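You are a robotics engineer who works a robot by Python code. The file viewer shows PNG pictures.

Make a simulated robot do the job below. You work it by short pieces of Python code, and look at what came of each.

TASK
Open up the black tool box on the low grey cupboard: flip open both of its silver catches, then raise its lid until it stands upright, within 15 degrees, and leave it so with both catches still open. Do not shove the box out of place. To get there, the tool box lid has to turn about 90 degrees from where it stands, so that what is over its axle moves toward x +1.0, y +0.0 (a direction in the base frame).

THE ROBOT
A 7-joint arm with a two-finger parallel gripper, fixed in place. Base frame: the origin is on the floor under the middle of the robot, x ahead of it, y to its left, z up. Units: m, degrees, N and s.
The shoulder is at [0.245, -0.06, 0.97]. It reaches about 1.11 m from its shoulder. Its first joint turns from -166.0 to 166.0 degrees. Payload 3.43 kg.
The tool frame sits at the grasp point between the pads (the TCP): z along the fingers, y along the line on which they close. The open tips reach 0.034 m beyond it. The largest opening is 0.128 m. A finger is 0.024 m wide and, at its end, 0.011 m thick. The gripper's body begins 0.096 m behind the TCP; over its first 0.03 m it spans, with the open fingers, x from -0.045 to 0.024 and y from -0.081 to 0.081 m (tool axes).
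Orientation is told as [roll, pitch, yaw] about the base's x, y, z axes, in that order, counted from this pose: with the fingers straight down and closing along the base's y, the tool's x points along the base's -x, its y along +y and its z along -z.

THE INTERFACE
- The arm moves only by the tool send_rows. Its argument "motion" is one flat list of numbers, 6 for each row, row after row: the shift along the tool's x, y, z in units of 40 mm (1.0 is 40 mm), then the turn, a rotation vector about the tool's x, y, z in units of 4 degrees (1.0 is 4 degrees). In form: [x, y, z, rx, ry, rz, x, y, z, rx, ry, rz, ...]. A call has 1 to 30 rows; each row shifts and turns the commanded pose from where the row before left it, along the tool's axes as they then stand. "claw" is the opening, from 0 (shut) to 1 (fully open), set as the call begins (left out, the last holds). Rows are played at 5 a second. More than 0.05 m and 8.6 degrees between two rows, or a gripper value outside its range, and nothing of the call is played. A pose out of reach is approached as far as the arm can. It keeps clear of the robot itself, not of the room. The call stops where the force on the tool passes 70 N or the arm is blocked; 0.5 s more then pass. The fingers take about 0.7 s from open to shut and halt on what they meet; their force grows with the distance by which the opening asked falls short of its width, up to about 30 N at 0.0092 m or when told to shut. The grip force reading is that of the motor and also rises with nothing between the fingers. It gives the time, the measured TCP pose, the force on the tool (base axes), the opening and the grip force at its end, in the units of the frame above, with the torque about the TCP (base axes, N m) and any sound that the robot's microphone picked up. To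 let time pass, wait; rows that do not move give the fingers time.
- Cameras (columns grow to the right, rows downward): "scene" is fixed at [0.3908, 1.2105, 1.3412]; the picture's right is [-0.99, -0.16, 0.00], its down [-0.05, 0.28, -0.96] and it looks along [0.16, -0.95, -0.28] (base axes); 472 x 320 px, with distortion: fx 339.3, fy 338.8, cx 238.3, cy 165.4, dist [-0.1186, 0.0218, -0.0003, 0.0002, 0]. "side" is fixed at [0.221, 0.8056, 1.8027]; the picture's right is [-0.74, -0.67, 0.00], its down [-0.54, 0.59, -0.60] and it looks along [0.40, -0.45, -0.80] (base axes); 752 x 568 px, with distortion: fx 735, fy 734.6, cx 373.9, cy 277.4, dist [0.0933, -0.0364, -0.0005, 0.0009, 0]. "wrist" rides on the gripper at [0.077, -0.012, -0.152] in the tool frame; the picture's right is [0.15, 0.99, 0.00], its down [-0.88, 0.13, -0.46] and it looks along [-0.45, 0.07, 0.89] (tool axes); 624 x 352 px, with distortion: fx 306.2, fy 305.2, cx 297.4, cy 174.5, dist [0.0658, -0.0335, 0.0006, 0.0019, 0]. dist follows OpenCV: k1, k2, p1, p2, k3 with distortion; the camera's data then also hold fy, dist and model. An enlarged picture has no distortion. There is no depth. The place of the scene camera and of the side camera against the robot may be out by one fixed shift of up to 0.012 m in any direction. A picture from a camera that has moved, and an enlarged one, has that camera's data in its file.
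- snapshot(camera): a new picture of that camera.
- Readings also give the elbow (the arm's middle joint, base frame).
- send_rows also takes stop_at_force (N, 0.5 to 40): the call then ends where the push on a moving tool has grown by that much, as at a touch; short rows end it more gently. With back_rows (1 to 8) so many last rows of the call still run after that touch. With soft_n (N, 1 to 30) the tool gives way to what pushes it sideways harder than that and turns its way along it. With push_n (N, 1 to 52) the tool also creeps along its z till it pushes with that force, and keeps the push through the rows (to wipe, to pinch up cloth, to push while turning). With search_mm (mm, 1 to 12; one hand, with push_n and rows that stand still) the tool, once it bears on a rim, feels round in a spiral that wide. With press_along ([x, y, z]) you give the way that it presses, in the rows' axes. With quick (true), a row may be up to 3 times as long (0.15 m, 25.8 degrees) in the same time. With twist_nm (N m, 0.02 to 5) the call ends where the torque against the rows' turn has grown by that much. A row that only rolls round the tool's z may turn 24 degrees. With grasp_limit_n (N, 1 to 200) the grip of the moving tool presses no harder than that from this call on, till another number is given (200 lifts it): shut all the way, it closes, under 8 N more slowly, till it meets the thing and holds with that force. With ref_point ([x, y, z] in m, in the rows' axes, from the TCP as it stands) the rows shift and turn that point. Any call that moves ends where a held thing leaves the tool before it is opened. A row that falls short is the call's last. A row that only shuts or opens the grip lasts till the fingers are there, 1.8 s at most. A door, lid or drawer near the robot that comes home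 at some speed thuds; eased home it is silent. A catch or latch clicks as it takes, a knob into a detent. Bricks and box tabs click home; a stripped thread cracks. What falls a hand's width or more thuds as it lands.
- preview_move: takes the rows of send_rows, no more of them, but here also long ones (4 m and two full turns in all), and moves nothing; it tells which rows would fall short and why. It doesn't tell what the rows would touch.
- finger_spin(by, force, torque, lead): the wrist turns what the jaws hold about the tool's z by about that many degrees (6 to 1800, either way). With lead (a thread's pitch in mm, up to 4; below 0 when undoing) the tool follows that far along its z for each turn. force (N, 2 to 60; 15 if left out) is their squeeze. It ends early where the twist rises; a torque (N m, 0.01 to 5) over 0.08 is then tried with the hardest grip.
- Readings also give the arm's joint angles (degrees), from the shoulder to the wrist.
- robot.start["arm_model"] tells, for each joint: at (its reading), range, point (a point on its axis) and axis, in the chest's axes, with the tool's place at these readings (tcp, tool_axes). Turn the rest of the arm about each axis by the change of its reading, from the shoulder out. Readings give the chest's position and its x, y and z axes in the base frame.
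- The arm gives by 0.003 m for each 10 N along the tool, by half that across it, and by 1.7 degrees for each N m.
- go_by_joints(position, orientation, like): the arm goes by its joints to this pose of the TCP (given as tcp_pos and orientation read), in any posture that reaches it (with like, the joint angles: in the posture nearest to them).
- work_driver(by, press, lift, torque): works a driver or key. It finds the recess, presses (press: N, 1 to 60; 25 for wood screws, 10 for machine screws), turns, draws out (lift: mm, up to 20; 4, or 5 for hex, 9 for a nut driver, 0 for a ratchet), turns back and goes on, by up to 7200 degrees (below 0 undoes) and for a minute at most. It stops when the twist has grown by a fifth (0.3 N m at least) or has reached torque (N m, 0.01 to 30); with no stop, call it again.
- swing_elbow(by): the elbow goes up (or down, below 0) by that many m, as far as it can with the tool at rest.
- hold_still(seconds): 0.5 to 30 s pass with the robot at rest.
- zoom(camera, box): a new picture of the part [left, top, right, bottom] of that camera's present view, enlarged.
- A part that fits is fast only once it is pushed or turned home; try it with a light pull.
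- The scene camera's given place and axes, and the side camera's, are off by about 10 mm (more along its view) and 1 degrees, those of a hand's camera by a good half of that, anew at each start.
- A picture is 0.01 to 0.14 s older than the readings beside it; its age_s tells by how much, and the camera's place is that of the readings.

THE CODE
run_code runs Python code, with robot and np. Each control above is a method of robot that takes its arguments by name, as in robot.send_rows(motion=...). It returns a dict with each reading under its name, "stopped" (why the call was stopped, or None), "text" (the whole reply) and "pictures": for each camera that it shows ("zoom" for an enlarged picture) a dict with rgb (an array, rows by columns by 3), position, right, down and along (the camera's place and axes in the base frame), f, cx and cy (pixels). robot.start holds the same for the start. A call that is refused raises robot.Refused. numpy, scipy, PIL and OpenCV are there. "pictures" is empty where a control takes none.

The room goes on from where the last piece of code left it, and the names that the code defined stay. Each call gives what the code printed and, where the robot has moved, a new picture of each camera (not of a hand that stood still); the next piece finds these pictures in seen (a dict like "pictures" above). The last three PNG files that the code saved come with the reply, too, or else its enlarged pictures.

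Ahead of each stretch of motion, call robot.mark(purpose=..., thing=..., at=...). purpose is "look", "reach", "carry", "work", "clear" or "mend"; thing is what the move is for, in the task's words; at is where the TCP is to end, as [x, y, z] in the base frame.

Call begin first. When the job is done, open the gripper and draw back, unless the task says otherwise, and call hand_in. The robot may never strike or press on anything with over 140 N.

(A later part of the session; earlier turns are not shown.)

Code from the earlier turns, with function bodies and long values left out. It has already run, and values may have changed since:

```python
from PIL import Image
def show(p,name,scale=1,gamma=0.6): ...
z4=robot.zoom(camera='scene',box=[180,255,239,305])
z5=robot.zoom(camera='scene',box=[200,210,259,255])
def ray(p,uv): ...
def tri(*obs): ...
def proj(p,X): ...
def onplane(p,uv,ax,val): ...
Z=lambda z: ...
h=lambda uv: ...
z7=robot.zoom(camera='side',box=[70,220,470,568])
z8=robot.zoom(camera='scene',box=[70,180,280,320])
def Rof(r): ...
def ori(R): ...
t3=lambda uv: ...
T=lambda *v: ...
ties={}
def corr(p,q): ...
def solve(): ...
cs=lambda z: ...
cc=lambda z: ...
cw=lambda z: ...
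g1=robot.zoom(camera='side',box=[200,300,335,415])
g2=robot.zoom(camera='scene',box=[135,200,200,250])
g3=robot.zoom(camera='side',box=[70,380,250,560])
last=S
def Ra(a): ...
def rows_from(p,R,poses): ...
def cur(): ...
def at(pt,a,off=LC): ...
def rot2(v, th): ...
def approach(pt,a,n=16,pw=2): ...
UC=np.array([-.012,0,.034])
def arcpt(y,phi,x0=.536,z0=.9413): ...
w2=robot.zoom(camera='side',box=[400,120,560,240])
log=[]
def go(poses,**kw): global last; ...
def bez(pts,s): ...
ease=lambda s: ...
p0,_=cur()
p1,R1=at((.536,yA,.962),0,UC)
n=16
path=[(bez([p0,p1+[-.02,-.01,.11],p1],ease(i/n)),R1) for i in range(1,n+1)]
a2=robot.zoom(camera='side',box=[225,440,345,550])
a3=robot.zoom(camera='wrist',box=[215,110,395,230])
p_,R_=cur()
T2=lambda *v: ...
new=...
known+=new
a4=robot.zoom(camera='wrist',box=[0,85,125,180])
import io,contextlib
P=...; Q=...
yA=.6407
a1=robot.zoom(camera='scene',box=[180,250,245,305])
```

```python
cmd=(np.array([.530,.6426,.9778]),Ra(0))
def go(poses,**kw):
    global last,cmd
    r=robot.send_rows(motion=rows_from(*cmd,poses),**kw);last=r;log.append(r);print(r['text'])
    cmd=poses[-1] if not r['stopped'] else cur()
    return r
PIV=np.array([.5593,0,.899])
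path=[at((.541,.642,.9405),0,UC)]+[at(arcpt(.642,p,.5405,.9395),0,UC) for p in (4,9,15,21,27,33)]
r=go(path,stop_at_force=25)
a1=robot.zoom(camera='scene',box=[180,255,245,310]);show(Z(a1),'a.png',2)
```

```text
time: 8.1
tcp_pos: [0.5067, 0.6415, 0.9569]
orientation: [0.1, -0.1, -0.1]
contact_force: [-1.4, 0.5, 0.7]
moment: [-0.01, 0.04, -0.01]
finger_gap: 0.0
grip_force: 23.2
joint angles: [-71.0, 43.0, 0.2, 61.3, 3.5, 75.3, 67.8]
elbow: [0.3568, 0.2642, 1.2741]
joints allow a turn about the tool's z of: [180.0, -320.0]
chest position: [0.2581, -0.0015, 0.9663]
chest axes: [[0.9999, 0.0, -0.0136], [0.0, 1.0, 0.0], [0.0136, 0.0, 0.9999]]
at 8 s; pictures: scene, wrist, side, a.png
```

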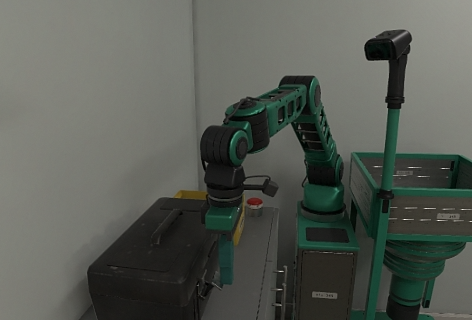

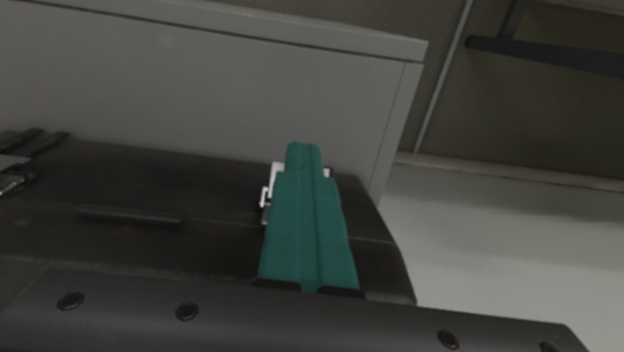

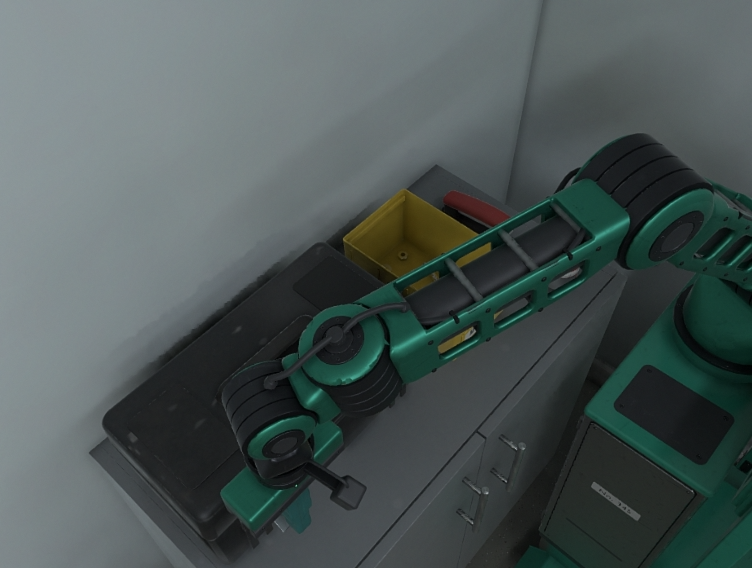

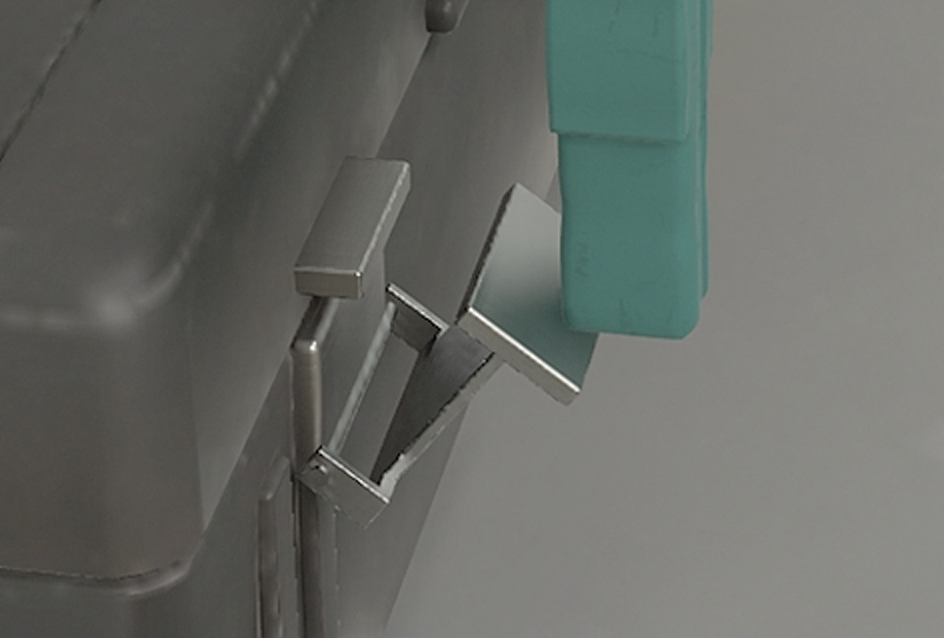

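```python
path=[at(arcpt(.642,p,.5405,.9395),0,UC) for p in (39,45,51,57,63,69,74,79)]
r=go(path,stop_at_force=6)
a1=robot.zoom(camera='scene',box=[180,260,245,315]);show(Z(a1),'a.png',2)
```

```text
time: 10.2
tcp_pos: [0.5025, 0.6407, 0.9209]
orientation: [0.1, -0.1, -0.1]
contact_force: [0.4, -0.1, -1.1]
moment: [0.04, 0.0, -0.04]
finger_gap: 0.0
grip_force: 24.1
joint angles: [-71.2, 43.9, 0.7, 64.8, 4.2, 70.9, 67.9]
elbow: [0.3546, 0.2696, 1.268]
joints allow a turn about the tool's z of: [170.0, -310.0]
chest position: [0.2582, -0.0015, 0.9663]
chest axes: [[0.9999, 0.0, -0.0137], [0.0, 1.0, -0.0001], [0.0137, 0.0001, 0.9999]]
at 10 s; pictures: scene, wrist, side, a.png
```

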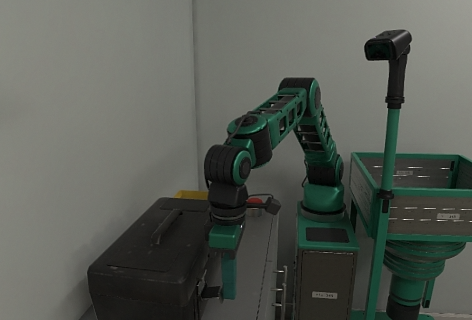

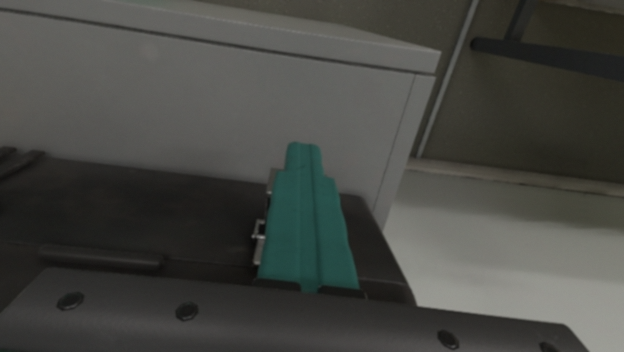

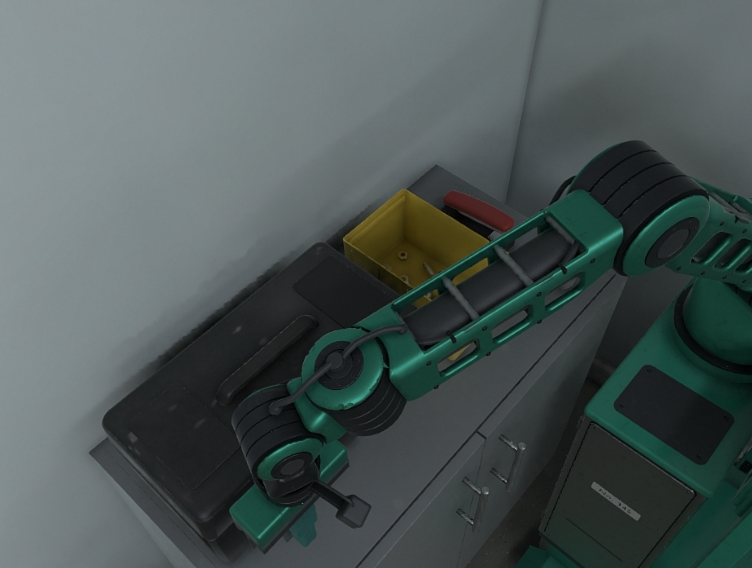

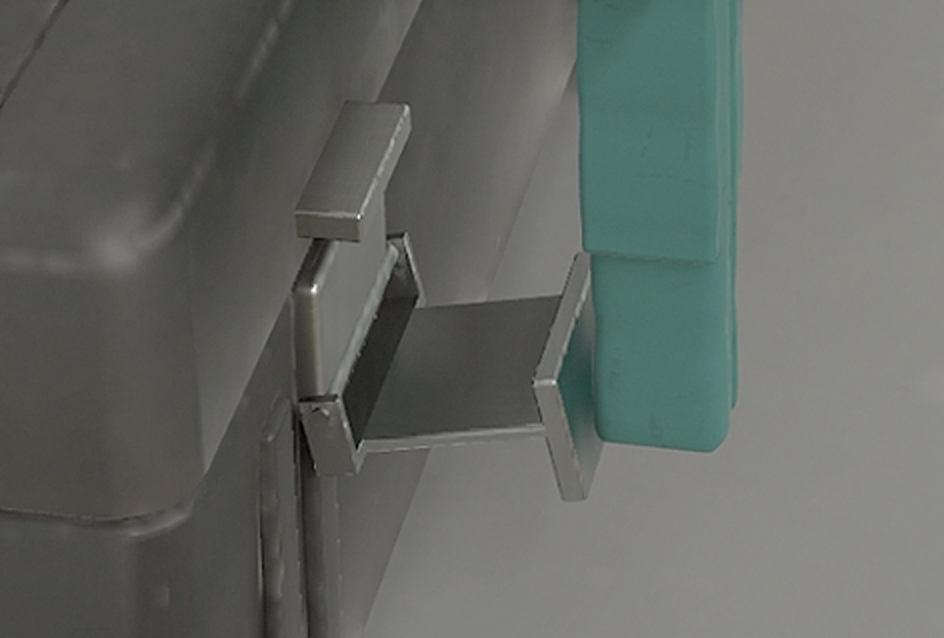

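```python
r=go([at(arcpt(.642,p,.5405,.9395),0,UC) for p in (84,89)],stop_at_force=4)
yB=.418
p0=cmd[0];p1,R1=at((.540,yB,.953),0,UC);n=12
path=[(bez([p0,p0+[-.025,-.02,.03],p1+[-.035,.04,.05],p1],ease(i/n)),R1) for i in range(1,n+1)]
robot.mark(purpose='reach',thing='right silver catch of the tool box',at=[.528,yB,.976])
r=go(path)
a1=robot.zoom(camera='scene',box=[180,260,245,315]);show(Z(a1),'a.png',2)
a2=robot.zoom(camera='scene',box=[200,205,259,250]);show(Z(a2),'b.png',2)
a3=robot.zoom(camera='wrist',box=[215,110,395,230]);show(Z(a3),'c.png',2)
print(proj(cw(a3),P['B2'])*2,proj(cw(a3),P['B3'])*2,proj(cw(a3),P['B1'])*2)
```

```text
time: 11.2
tcp_pos: [0.5022, 0.642, 0.92]
orientation: [0.1, -0.1, -0.1]
contact_force: [-0.2, 0.3, 0.9]
moment: [0.0, 0.01, 0.01]
finger_gap: 0.0
grip_force: 23.7
joint angles: [-71.1, 43.9, 0.8, 65.0, 4.2, 70.7, 67.8]
elbow: [0.3575, 0.2686, 1.2695]
joints allow a turn about the tool's z of: [170.0, -310.0]
chest position: [0.2582, -0.0015, 0.9663]
chest axes: [[0.9999, 0.0, -0.0137], [0.0, 1.0, -0.0001], [0.0137, 0.0001, 0.9999]]
stopped in row 2: the force on the tool changed by as much as was asked; the commanded pose now lies on the row's line, as far along as the tool got
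time: 14.1
tcp_pos: [0.5286, 0.4166, 0.9865]
orientation: [0.1, -0.1, -0.1]
contact_force: [0.3, -1.3, 0.4]
moment: [0.0, -0.02, -0.01]
finger_gap: 0.0
grip_force: 23.8
joint angles: [-60.8, 16.4, 0.3, 101.3, 1.8, 61.8, 59.7]
elbow: [0.3254, 0.0867, 1.3926]
joints allow a turn about the tool's z of: [120.0, -260.0]
chest position: [0.2581, -0.0016, 0.9663]
chest axes: [[0.9999, 0.0, -0.0137], [0.0, 1.0, 0.0], [0.0137, 0.0, 0.9999]]
[456.9017 265.0369] [774.0374 305.6129] [431.9767 447.9894]
at 14 s; pictures: scene, wrist, side, a.png, b.png, c.png
```

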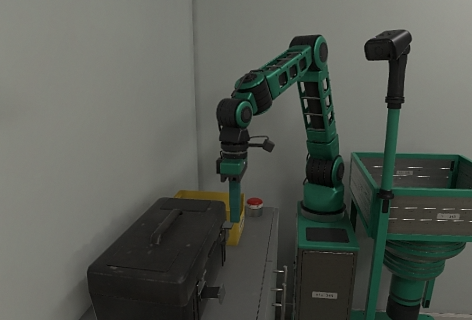

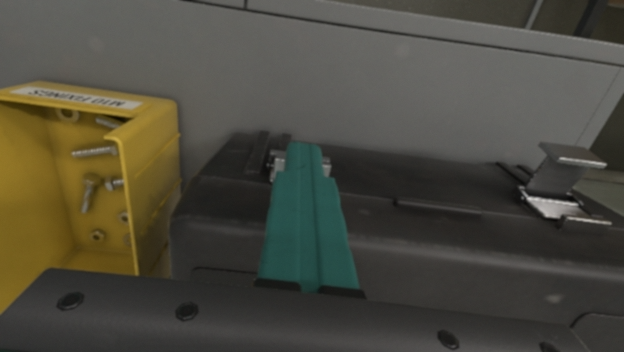

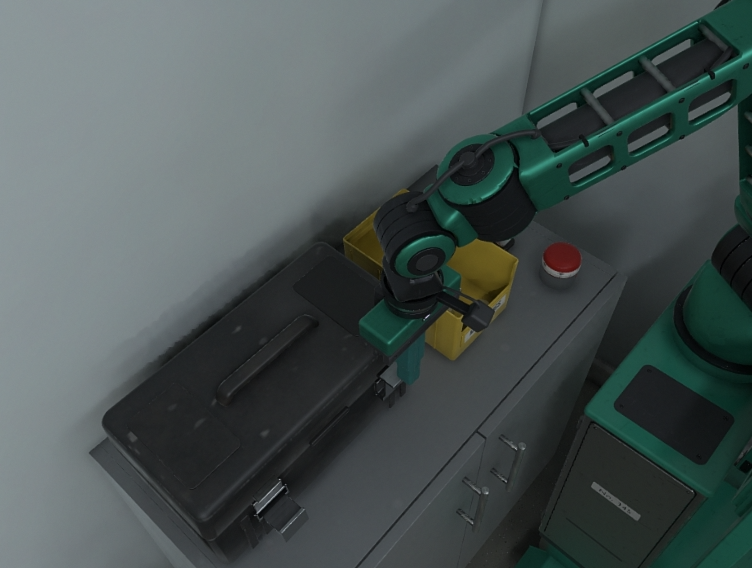

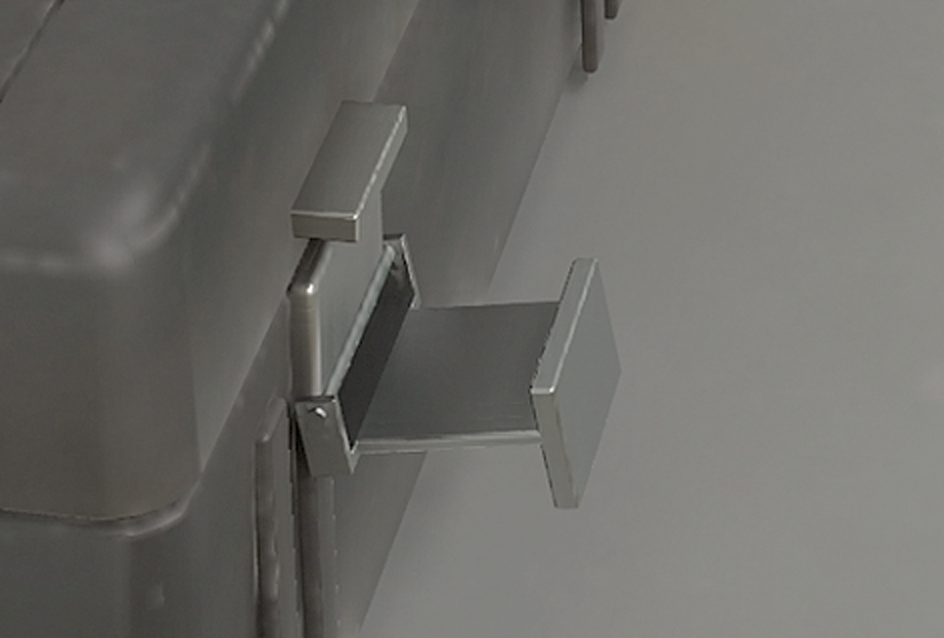

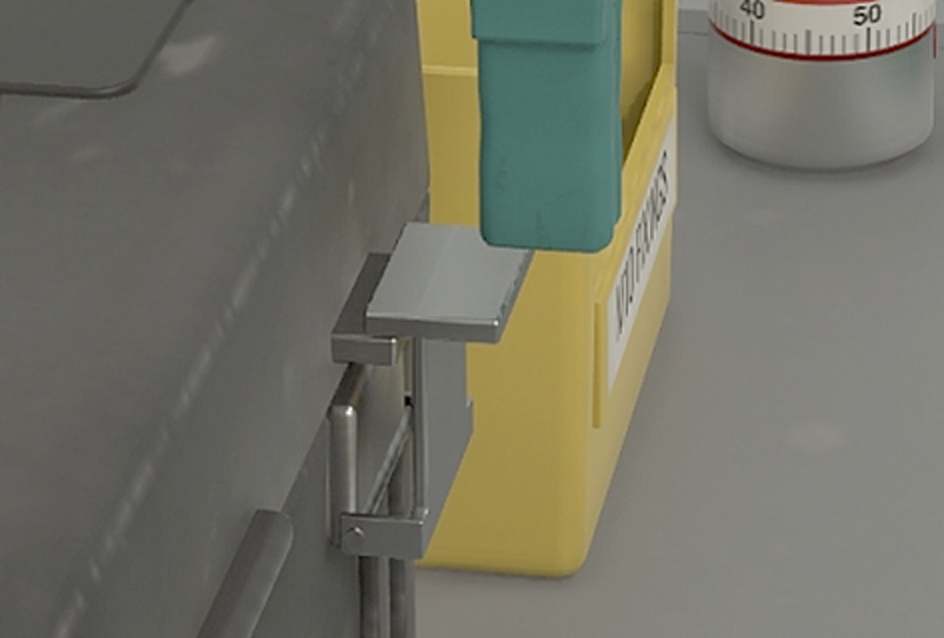

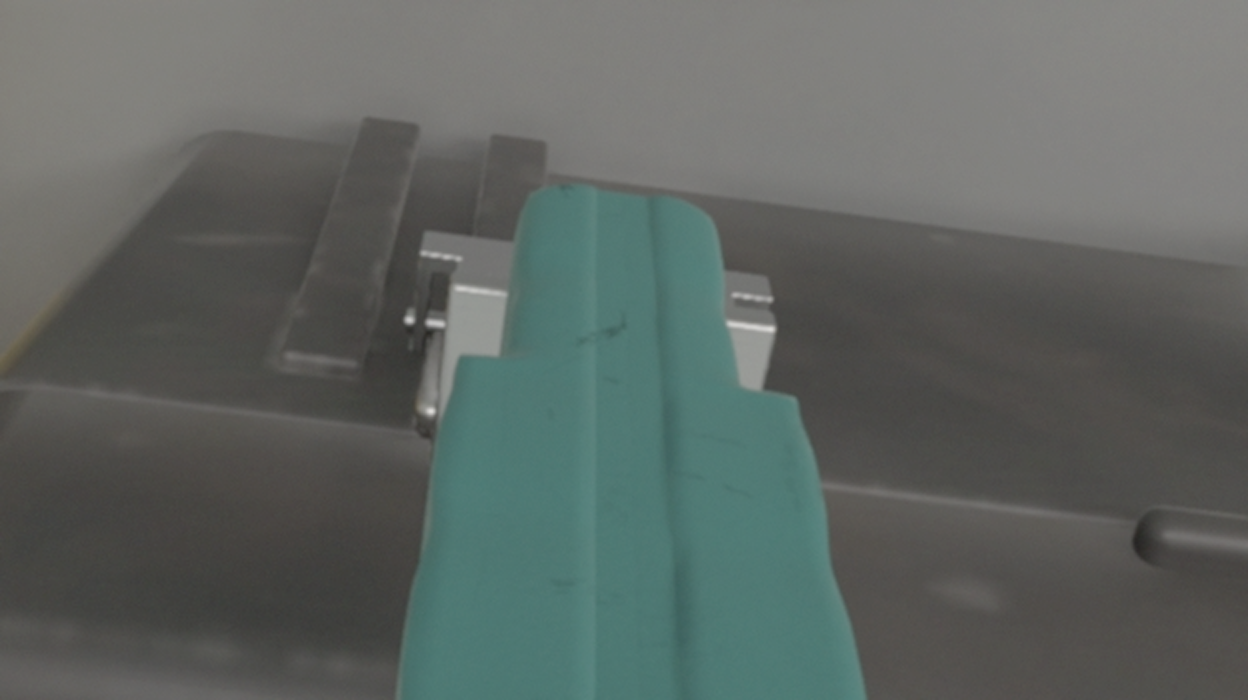

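```python
PIV=np.array([.560,0,.899])
robot.mark(purpose='work',thing='right silver catch of the tool box',at=[.504,yB,.922])
path=[at((.5415,yB,.946),0,UC),at((.5417,yB,.9410),0,UC)]+[at(arcpt(yB,p,.5412,.9395),0,UC) for p in (4,9,15,21,27,33,39,45,51,57,63,69,74,79)]
r=go(path,stop_at_force=25)
a2=robot.zoom(camera='scene',box=[200,212,259,257]);show(Z(a2),'b.png',2)
a3=robot.zoom(camera='side',box=[350,350,440,440]);show(Z(a3),'c.png',1)
```

```text
time: 17.7
tcp_pos: [0.5049, 0.4175, 0.9208]
orientation: [0.0, -0.1, -0.1]
contact_force: [-0.9, -0.3, 0.4]
moment: [0.03, 0.01, 0.01]
finger_gap: 0.0
grip_force: 23.4
joint angles: [-63.4, 18.9, -0.4, 107.8, 1.1, 52.9, 62.3]
elbow: [0.3325, 0.1072, 1.3898]
joints allow a turn about the tool's z of: [110.0, -240.0]
chest position: [0.2581, -0.0015, 0.9663]
chest axes: [[0.9999, 0.0, -0.0137], [0.0, 1.0, 0.0], [0.0137, 0.0, 0.9999]]
at 18 s; pictures: scene, wrist, side, b.png, c.png
```

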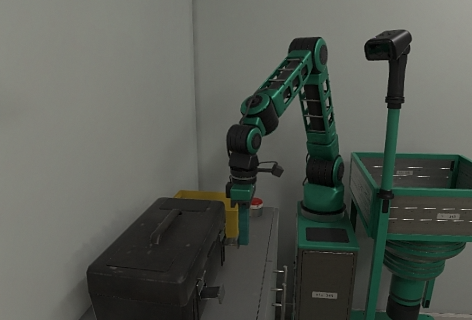

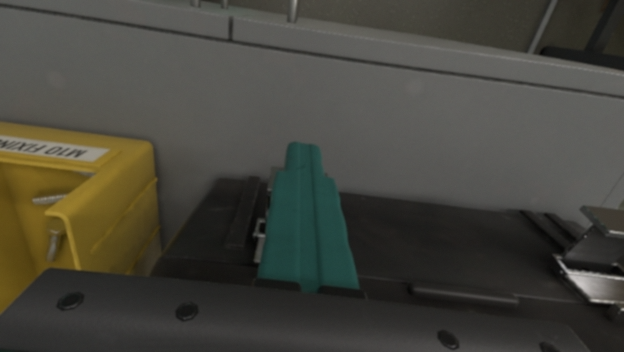

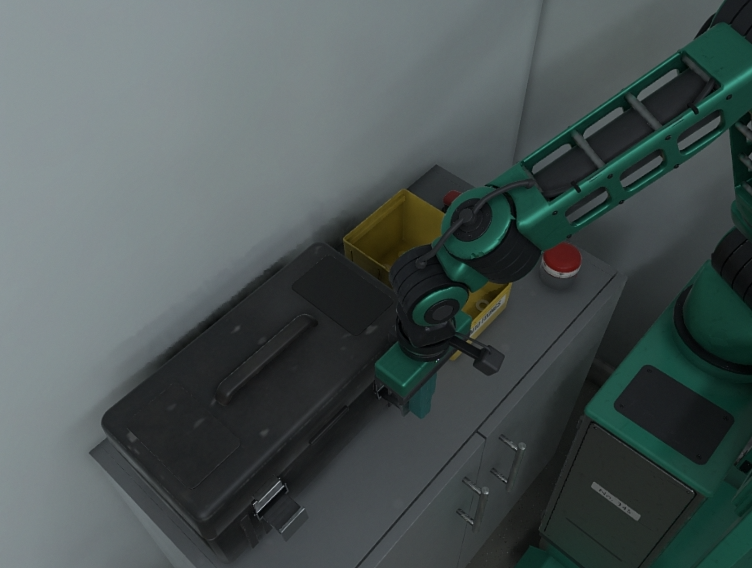

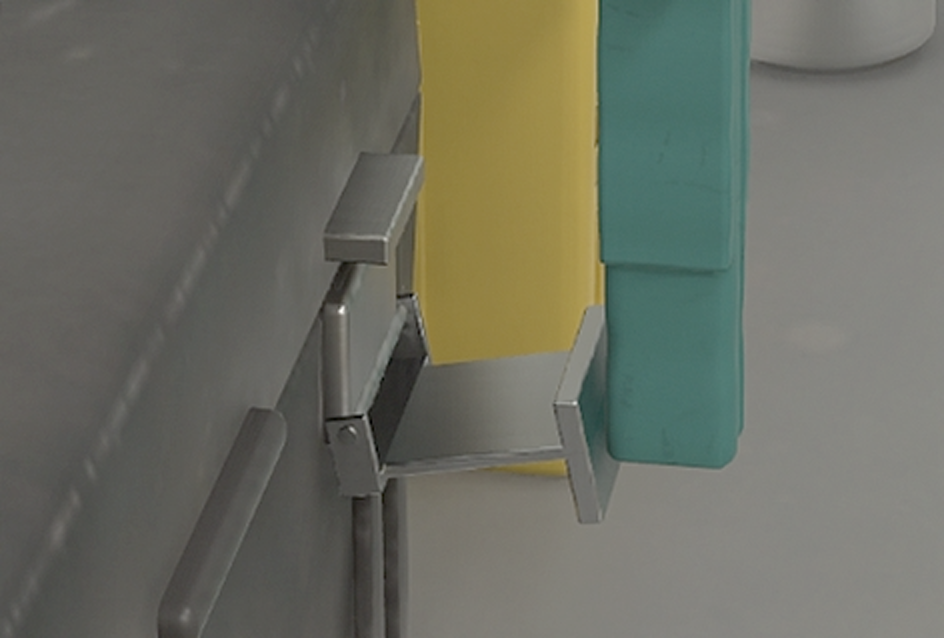

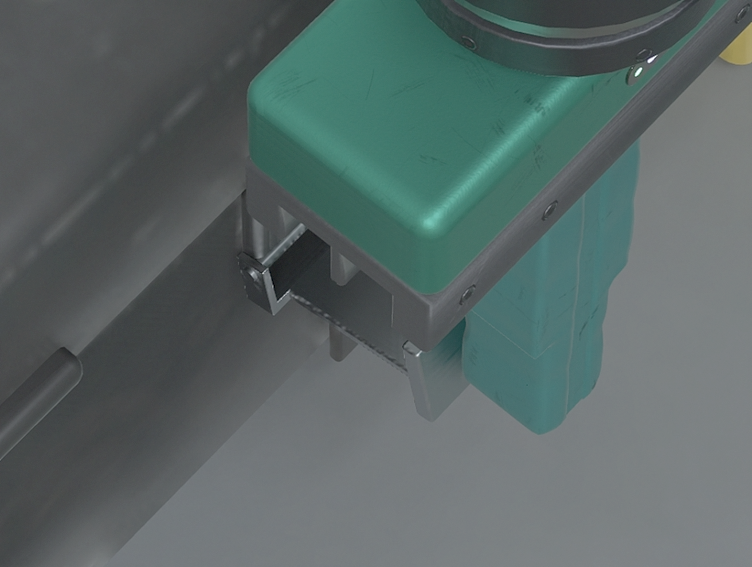

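```python
p_,R_=cur()
fx=p_+R_@np.array([-.012,.011,.034]);off=fx-onplane(cc(a2),h((609,463)),1,fx[1]);print('off',off)
for uv in ((325,235),(388,238),(388,263),(325,260)): print(onplane(cc(a2),h(uv),1,.437)+off)
print('handle foot',onplane(cc(g2),t3((389,828)),2,.9765),onplane(cc(g2),t3((586,832)),2,.9765),onplane(cs(g1),h((240,965)),2,.9765),onplane(cs(g1),h((372,1042)),2,.9765))
print('panel edges',onplane(cs(g3),h((680,155)),2,.978),onplane(cs(g3),h((1120,558)),2,.978))
print('front (old)',onplane(cc(z4),h((313,295)),1,.6602),onplane(cc(z5),h((335,264)),1,.4368))
for zz in (.920,.922,.924):
    print(zz,onplane(cc(z8),t3((146,757)),2,zz),onplane(cc(z8),t3((480,797)),2,zz),onplane(cs(z7),h((830,790)),2,zz),onplane(cw(a4),h((700,530)),2,zz))
```

```text
off [ 0.0034  0.     -0.0008]
[0.5695 0.437  0.9347]
[0.5575 0.437  0.9351]
[0.5575 0.437  0.9299]
[0.5696 0.437  0.9296]
handle foot [0.6798 0.6107 0.9765] [0.657  0.608  0.9765] [0.6782 0.6117 0.9765] [0.6572 0.6078 0.9765]
panel edges [0.7325 0.6708 0.978 ] [0.6038 0.6683 0.978 ]
front (old) [0.5648 0.6602 0.9354] [0.5642 0.4368 0.9354]
0.92 [0.7675 0.7264 0.92  ] [0.6619 0.7276 0.92  ] [0.5653 0.5898 0.92  ] [0.5649 0.4624 0.92  ]
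0.922 [0.7657 0.7287 0.922 ] [0.6606 0.7299 0.922 ] [0.5645 0.5903 0.922 ] [0.5638 0.4638 0.922 ]
0.924 [0.7639 0.7311 0.924 ] [0.6593 0.7323 0.924 ] [0.5637 0.5908 0.924 ] [0.5627 0.4653 0.924 ]
at 18 s; pictures: none, as the robot has not moved
```

```python
o1,d1=ray(cc(z8),t3((886,30)));o2,d2=ray(cs(w2),(533,195))
t=np.linalg.solve(np.array([d1[:2],-d2[:2]]).T,(o2-o1)[:2]);print('room corner',(o1+d1*t[0])[:2])
print('cupboard back',onplane(cs(g3),h((306,455)),2,.797),onplane(cs(w2),(171,208),2,.797))
print('handle top',onplane(cs(g1),h((760,490)),0,.668),onplane(cc(g2),t3((720,400)),0,.668))
yK=.4175
H=np.array([.777,yK,.9215]);K0=np.array([.5622,yK,.9330])
def grip_off(a0,clear=.0018):
    # tool point that lies on K0 when the tip's leading corner is `clear` short of the lid's face
    apex=np.array([.5695-clear,yK,.9325]);return UC+Ra(a0).T@(K0-apex)
def to_pre(a0,n=10):
    GP=grip_off(a0);g0=cmd[0]+cmd[1]@GP;g1_=K0+[-.016,0,.008]
    return [at(bez([g0,g0+[-.018,0,.025],g1_+[-.03,0,.012],g1_],ease(i/n)),a0*ease(i/n),GP) for i in range(1,n+1)]
for a0 in (45,50,55,60,65):
    GP=grip_off(a0)
    plan=to_pre(a0)+[at(H+rot2(K0-H,t),a0-t*(a0-10)/90,GP) for t in range(0,91,6)]
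    r=robot.preview_move(motion=rows_from(*cmd,plan));print(a0,GP,r['text'])
```

```text
room corner [ 0.8488 -0.3627]
cupboard back [0.8468 0.7474 0.797 ] [ 0.8441 -0.0492  0.797 ]
handle top [0.668  0.5266 0.999 ] [0.668  0.5322 0.9942]
45 [-0.0085  0.      0.0298] every row is in reach
50 [-0.0088  0.      0.0295] every row is in reach
55 [-0.0093  0.      0.0292] every row is in reach
60 [-0.0097  0.      0.029 ] every row is in reach
65 [-0.0101  0.      0.0288] every row is in reach
at 18 s; pictures: scene, wrist, side
```

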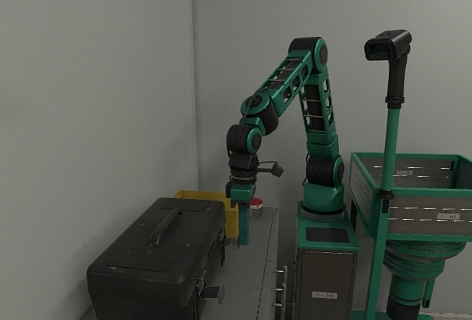

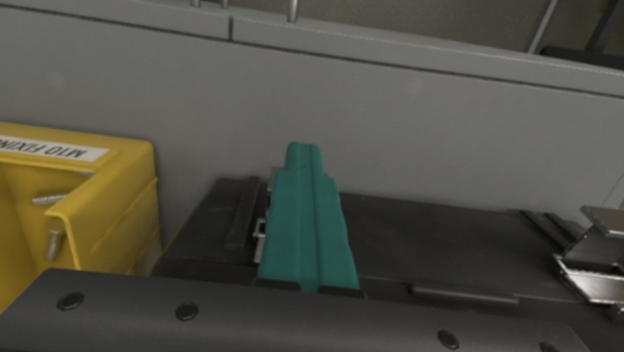

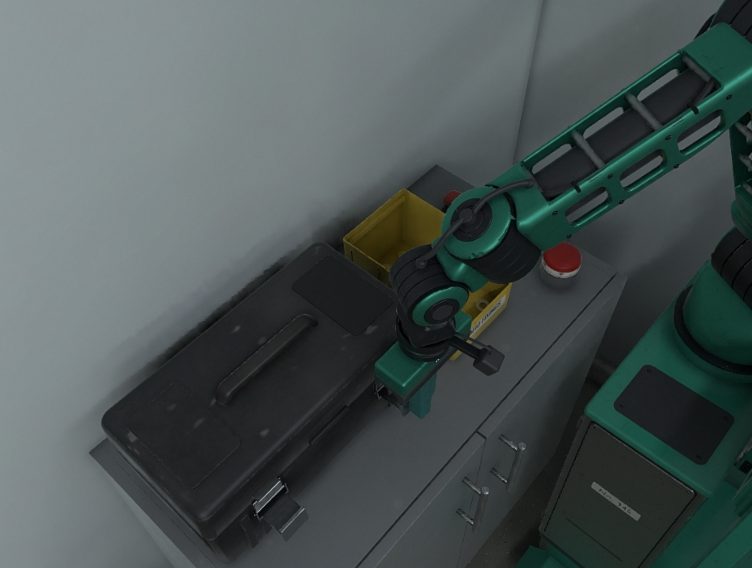

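```python
a0=60;GP=grip_off(a0);path=to_pre(a0,12)
def fdist(pose,X):
    v=pose[1].T@(np.array(X)-pose[0]);return np.hypot(max(abs(v[0])-.012,0),max(v[2]-.034,0))
d=[round(min(fdist(q,(.521,yK,.907)),fdist(q,(.5165,yK,.882))),4) for q in path];print(d)
assert min(d[1:])>.003
robot.mark(purpose='reach',thing='tool box lid',at=[float(v) for v in at(K0,a0,GP)[0]])
r=go(path,claw=.43)
a2=robot.zoom(camera='scene',box=[200,208,259,253]);show(Z(a2),'a.png',2)
a3=robot.zoom(camera='wrist',box=[205,110,405,240]);show(Z(a3),'c.png',2)
a4=robot.zoom(camera='side',box=[350,340,440,430]);show(Z(a4),'b.png',1)
```

```text
[np.float64(0.0073), np.float64(0.0097), np.float64(0.0101), np.float64(0.0111), np.float64(0.0155), np.float64(0.0202), np.float64(0.0213), np.float64(0.0189), np.float64(0.0167), np.float64(0.0171), np.float64(0.0193), np.float64(0.0204)]
time: 20.5
tcp_pos: [0.5168, 0.4165, 0.9459]
orientation: [0.0, -60.1, 0.0]
contact_force: [-0.1, 0.3, 0.3]
moment: [-0.02, 0.03, -0.02]
finger_gap: 0.055
grip_force: 0.1
joint angles: [-98.1, 28.0, -4.5, 120.2, 64.5, 19.1, 63.5]
elbow: [0.2147, 0.1894, 1.3488]
joints allow a turn about the tool's z of: [110.0, -120.0]
chest position: [0.2582, -0.0015, 0.9662]
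chest axes: [[0.9999, 0.0, -0.0137], [0.0, 1.0, -0.0001], [0.0137, 0.0001, 0.9999]]
at 21 s; pictures: scene, wrist, side, a.png, c.png, b.png
```

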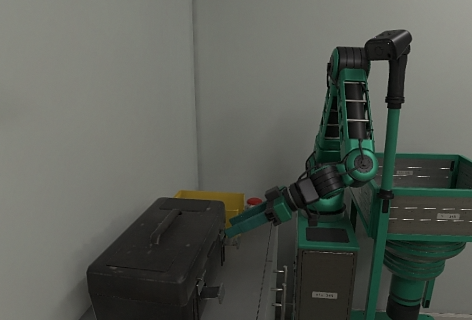

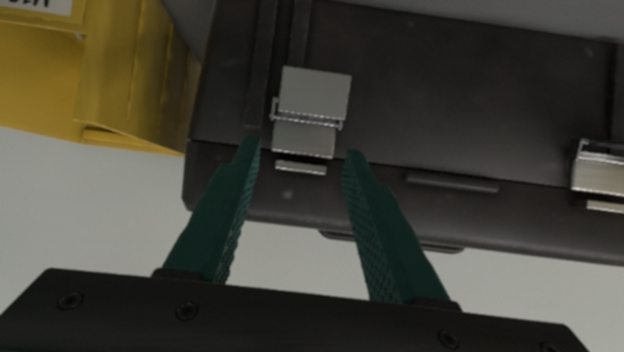

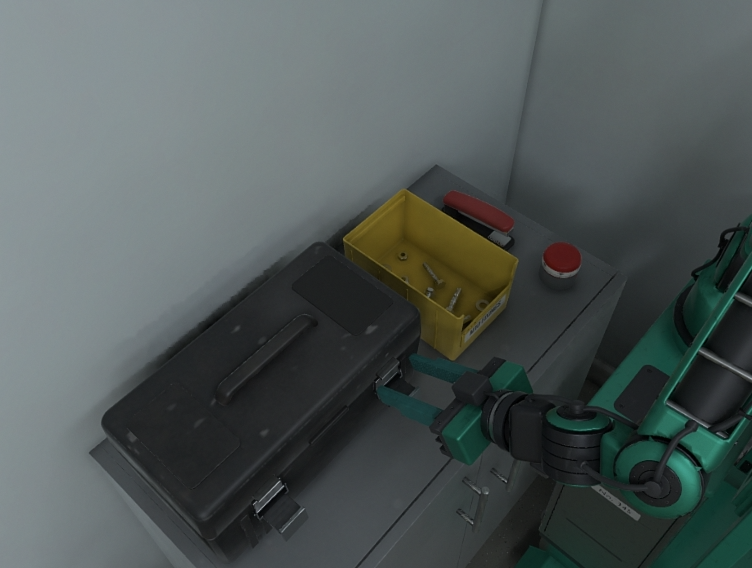

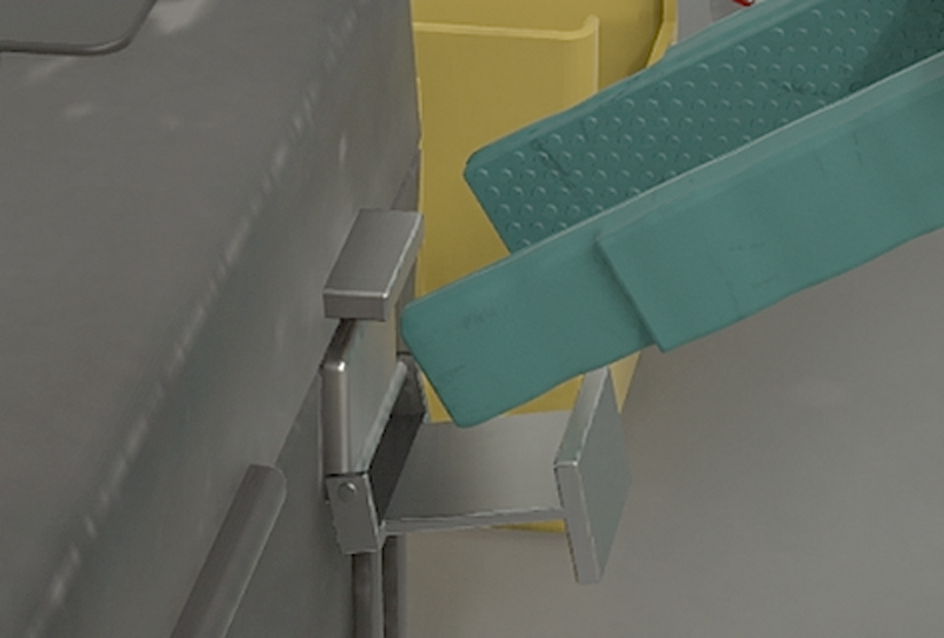

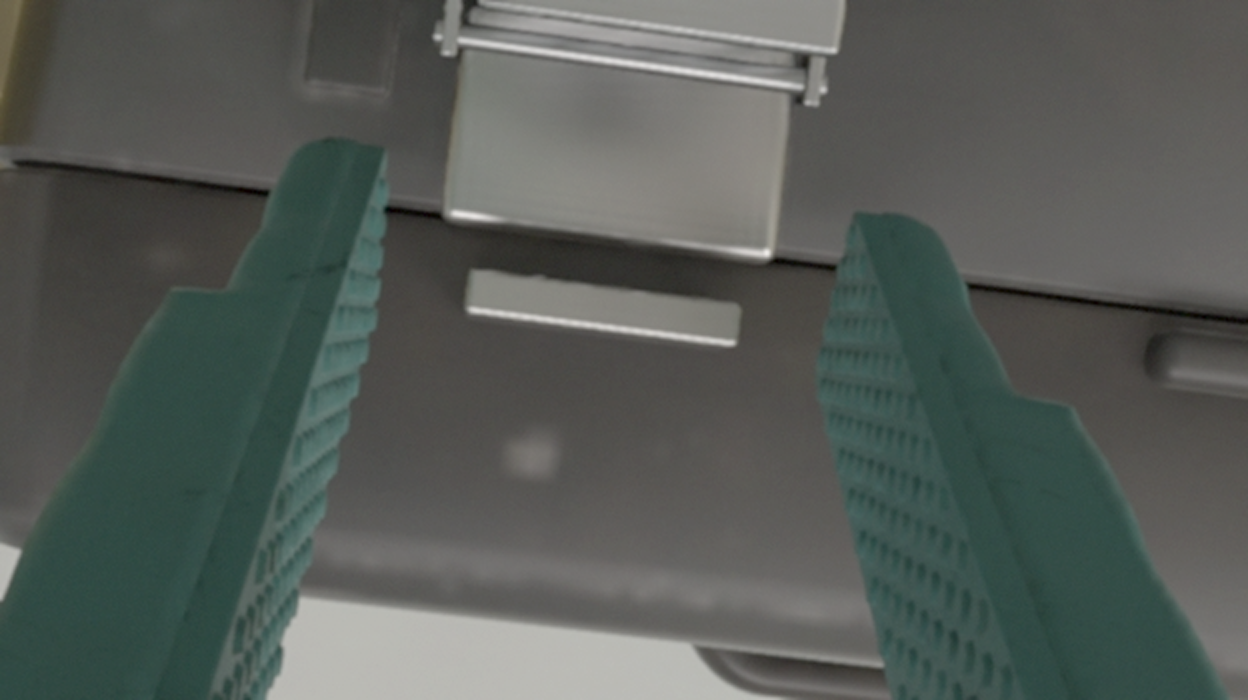

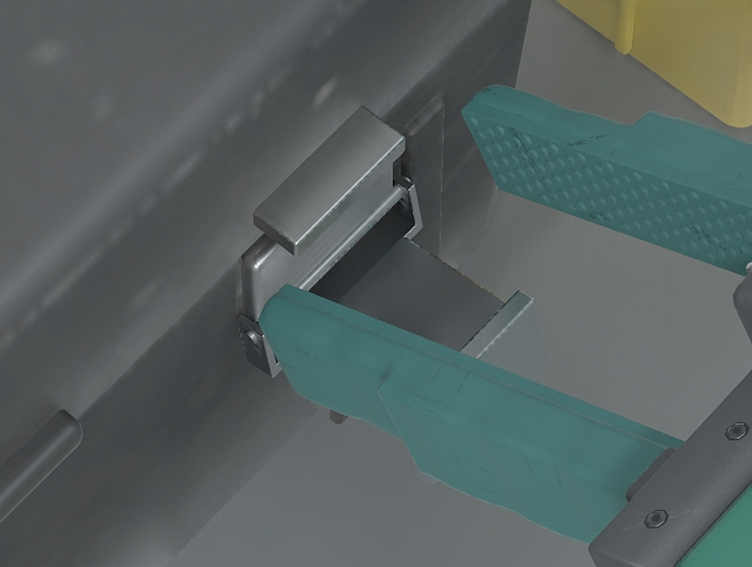

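```python
p_,R_=cur();g=last['finger_gap']/2
def shifted(p,pairs):
    d=dict(p);e=np.mean([np.array(uv)-proj(p,X) for uv,X in pairs],0);print('px shift',[np.array(uv)-proj(p,X) for uv,X in pairs]);d['cx']+=e[0];d['cy']+=e[1];return d
W=shifted(cw(a3),[(h((386,151)),T2(.012,-g,.034)),(h((856,212)),T2(.012,g,.034))])
C=shifted(cc(a2),[(h((464,175)),T2(-.012,-g,.034))])
D=shifted(cs(a4),[((461,110),T2(-.012,-g,.034)),((288,283),T2(-.012,g,.034))])
print(tri((W,h((467,313))),(C,h((424,212))),(D,(405,138))))
print(tri((W,h((736,345))),(C,h((386,294))),(D,(295,244))))
print(tri((C,h((324,290))),(D,(253,213))),tri((C,h((362,209))),(D,(364,106))))
print('apex',T2(-.012,0,.034),'cmd apex',cmd[0]+cmd[1]@UC)
print('seam',onplane(W,h((810,263)),0,.570),onplane(W,h((410,211)),0,.570),'tab bottom',onplane(W,h((600,287)),0,.558))
```

```text
px shift [array([-4.0975,  1.4343]), array([1.9038, 1.0893])]
px shift [array([9.2605, 3.1794])]
px shift [array([16.2071,  8.8719]), array([12.5725, 13.708 ])]
(array([0.5582, 0.3998, 0.9356]), [0.0004, 0.0004, 0.0001])
(array([0.5587, 0.4349, 0.9353]), [0.0005, 0.0006, 0.0002])
(array([0.5702, 0.4357, 0.9363]), [0.0, 0.0]) (array([0.5704, 0.3997, 0.9356]), [0.0002, 0.0002])
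apex [0.5523 0.4165 0.9394] cmd apex [0.5517 0.4175 0.9405]
seam [0.57   0.4455 0.9215] [0.57   0.3902 0.9217] tab bottom [0.558  0.4164 0.9297]
at 21 s; pictures: none, as the robot has not moved
```

```python
yK=.4178
r=go([at((.560,yK,.937),60,UC),at((.5655,yK,.9348),60,UC),at((.5682,yK,.934),60,UC)],stop_at_force=4)
r=go([cmd],claw=0)
a2=robot.zoom(camera='scene',box=[200,208,259,253]);show(Z(a2),'a.png',2)
a3=robot.zoom(camera='wrist',box=[205,110,405,240]);show(Z(a3),'c.png',2)
a4=robot.zoom(camera='side',box=[350,340,440,430]);show(Z(a4),'b.png',1)
```

```text
time: 21.7
tcp_pos: [0.5318, 0.4176, 0.9402]
orientation: [-0.2, -60.1, 0.2]
contact_force: [-0.3, 1.0, -0.6]
moment: [0.03, -0.03, 0.01]
finger_gap: 0.055
grip_force: 0.0
joint angles: [-96.4, 28.7, -5.0, 120.2, 63.2, 17.4, 63.4]
elbow: [0.2174, 0.1935, 1.349]
joints allow a turn about the tool's z of: [110.0, -70.0]
chest position: [0.2581, -0.0015, 0.9663]
chest axes: [[0.9999, 0.0, -0.0137], [0.0, 1.0, -0.0001], [0.0137, 0.0001, 0.9999]]
time: 22.7
tcp_pos: [0.5319, 0.4177, 0.9405]
orientation: [0.1, -59.9, 0.1]
contact_force: [-0.6, -0.3, 0.5]
mean force: [-0.2, 0.53, -0.07]
moment: [0.06, -0.11, 0.08]
finger_gap: 0.0358
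grip_force: 30.5
joint angles: [-96.3, 28.4, -4.9, 120.4, 62.9, 17.1, 63.4]
elbow: [0.2193, 0.194, 1.3515]
joints allow a turn about the tool's z of: [110.0, -70.0]
chest position: [0.2581, -0.0015, 0.9663]
chest axes: [[0.9999, 0.0, -0.0136], [0.0, 1.0, -0.0001], [0.0136, 0.0001, 0.9999]]
at 23 s; pictures: scene, wrist, side, a.png, c.png, b.png
```

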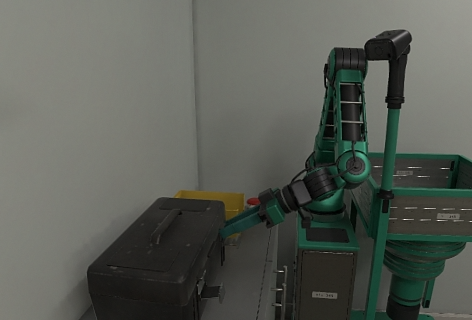

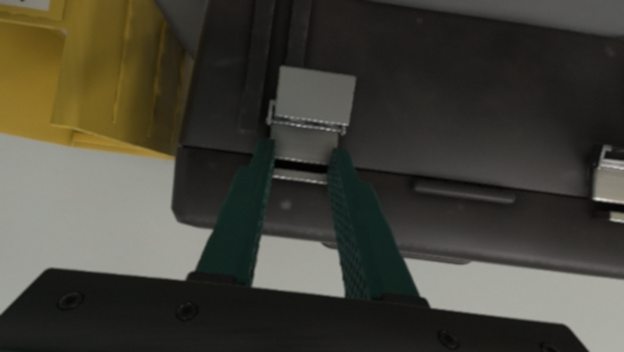

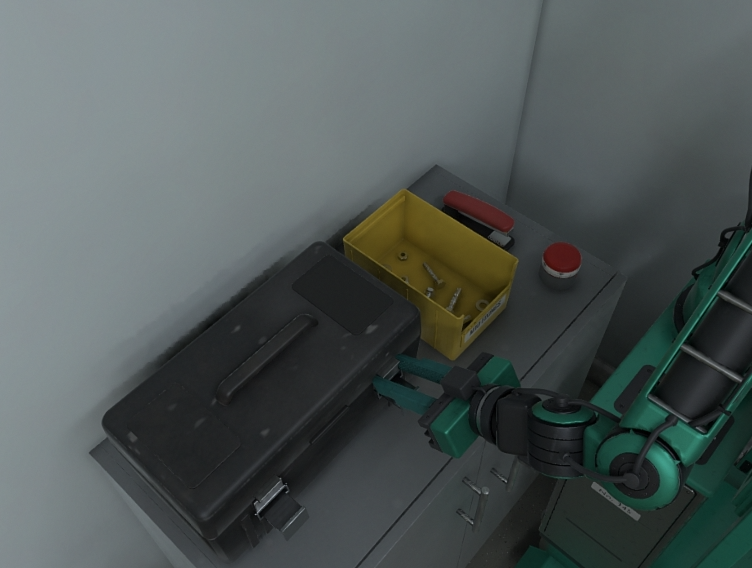

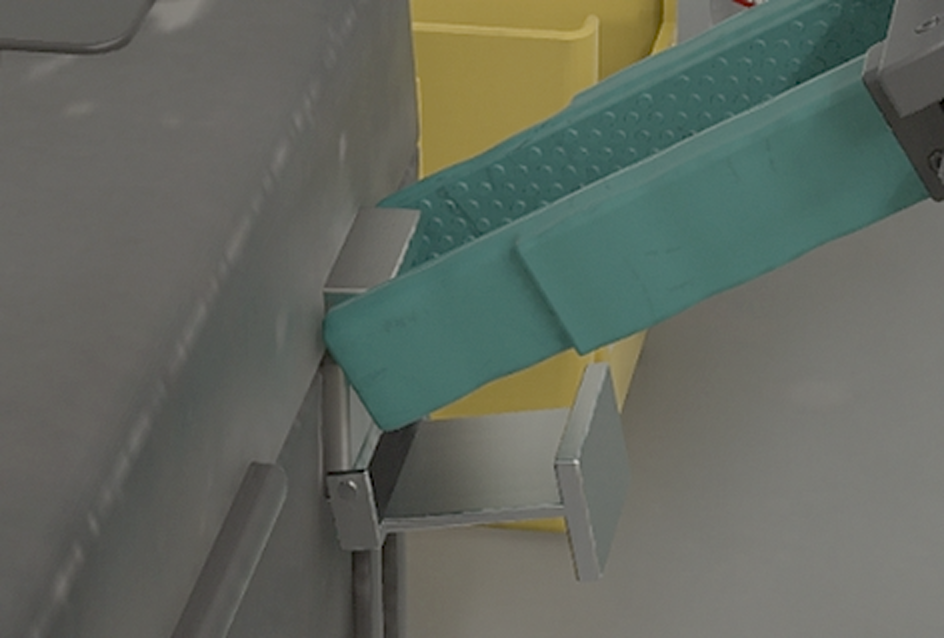

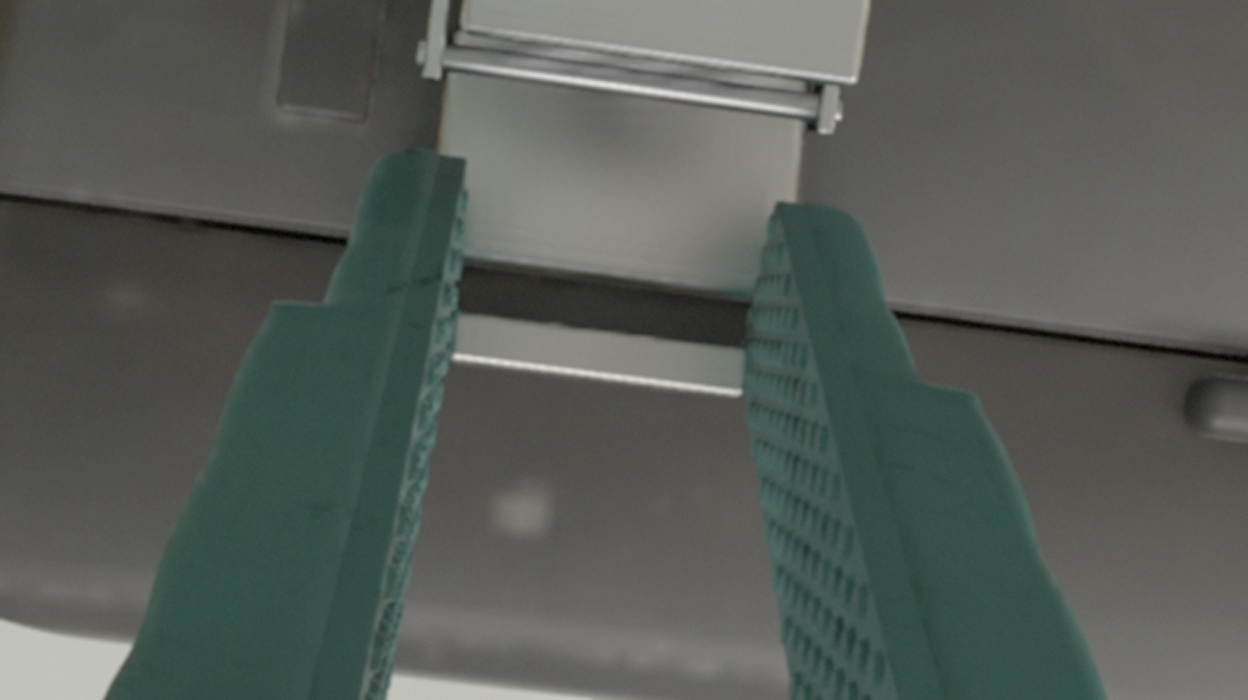

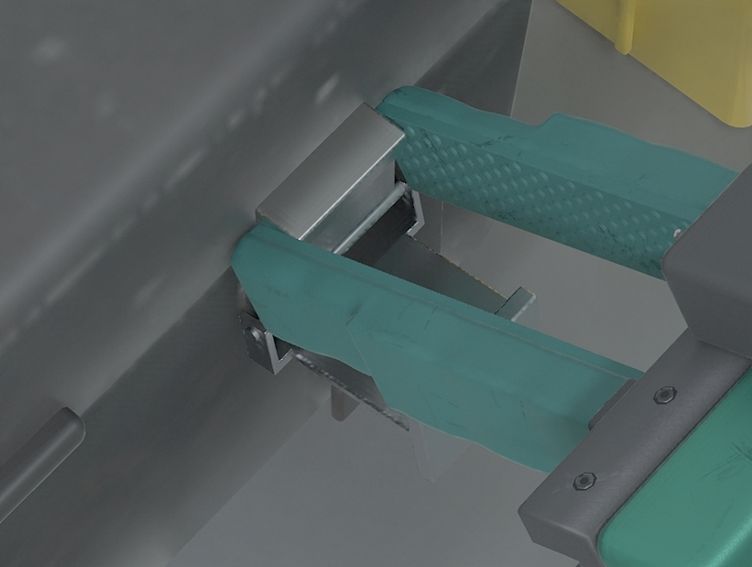

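```python
ref_scene=robot.zoom(camera='scene',box=[70,180,280,320]);ref_side=robot.zoom(camera='side',box=[225,455,325,555])
K0=np.array([.5628,yK,.9330]);H=np.array([.7775,yK,.9218])
GP=cmd[1].T@(K0-cmd[0]);print(GP)
atilt=lambda t:60-t+t*t*36/86**2
lidpose=lambda t:at(H+rot2(K0-H,t),atilt(t),GP)
print(robot.preview_move(motion=rows_from(*cmd,[lidpose(t) for t in range(3,91,3)]))['text'])
robot.mark(purpose='work',thing='tool box lid',at=[float(v) for v in lidpose(86)[0]])
r=go([lidpose(t) for t in (1,2.5,4.5,7,10,13,16,19,22,25)],stop_at_force=16)
b1=robot.zoom(camera='scene',box=[70,180,280,320]);show(Z(b1),'a.png',3)
b2=robot.zoom(camera='wrist',box=[205,110,405,240]);show(Z(b2),'c.png',2)
b3=robot.zoom(camera='side',box=[225,455,325,555])
Image.fromarray(np.hstack([Z(ref_side)['rgb'],Z(b3)['rgb']])).save('b.png')
```

```text
[-0.0084  0.      0.0298]
every row is in reach
time: 27.4
tcp_pos: [0.5637, 0.4182, 1.0401]
orientation: [0.0, -37.9, 0.2]
contact_force: [-2.6, 0.1, -1.4]
moment: [-0.16, 0.22, 0.22]
finger_gap: 0.036
grip_force: 30.0
joint angles: [-85.7, 14.6, -6.4, 106.7, 49.0, 38.5, 41.0]
elbow: [0.2592, 0.0933, 1.4014]
joints allow a turn about the tool's z of: [130.0, -210.0]
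chest position: [0.2581, -0.0015, 0.9663]
chest axes: [[0.9999, 0.0, -0.0136], [0.0, 1.0, -0.0001], [0.0136, 0.0001, 0.9999]]
at 27 s; pictures: scene, wrist, side, a.png, c.png, b.png
```

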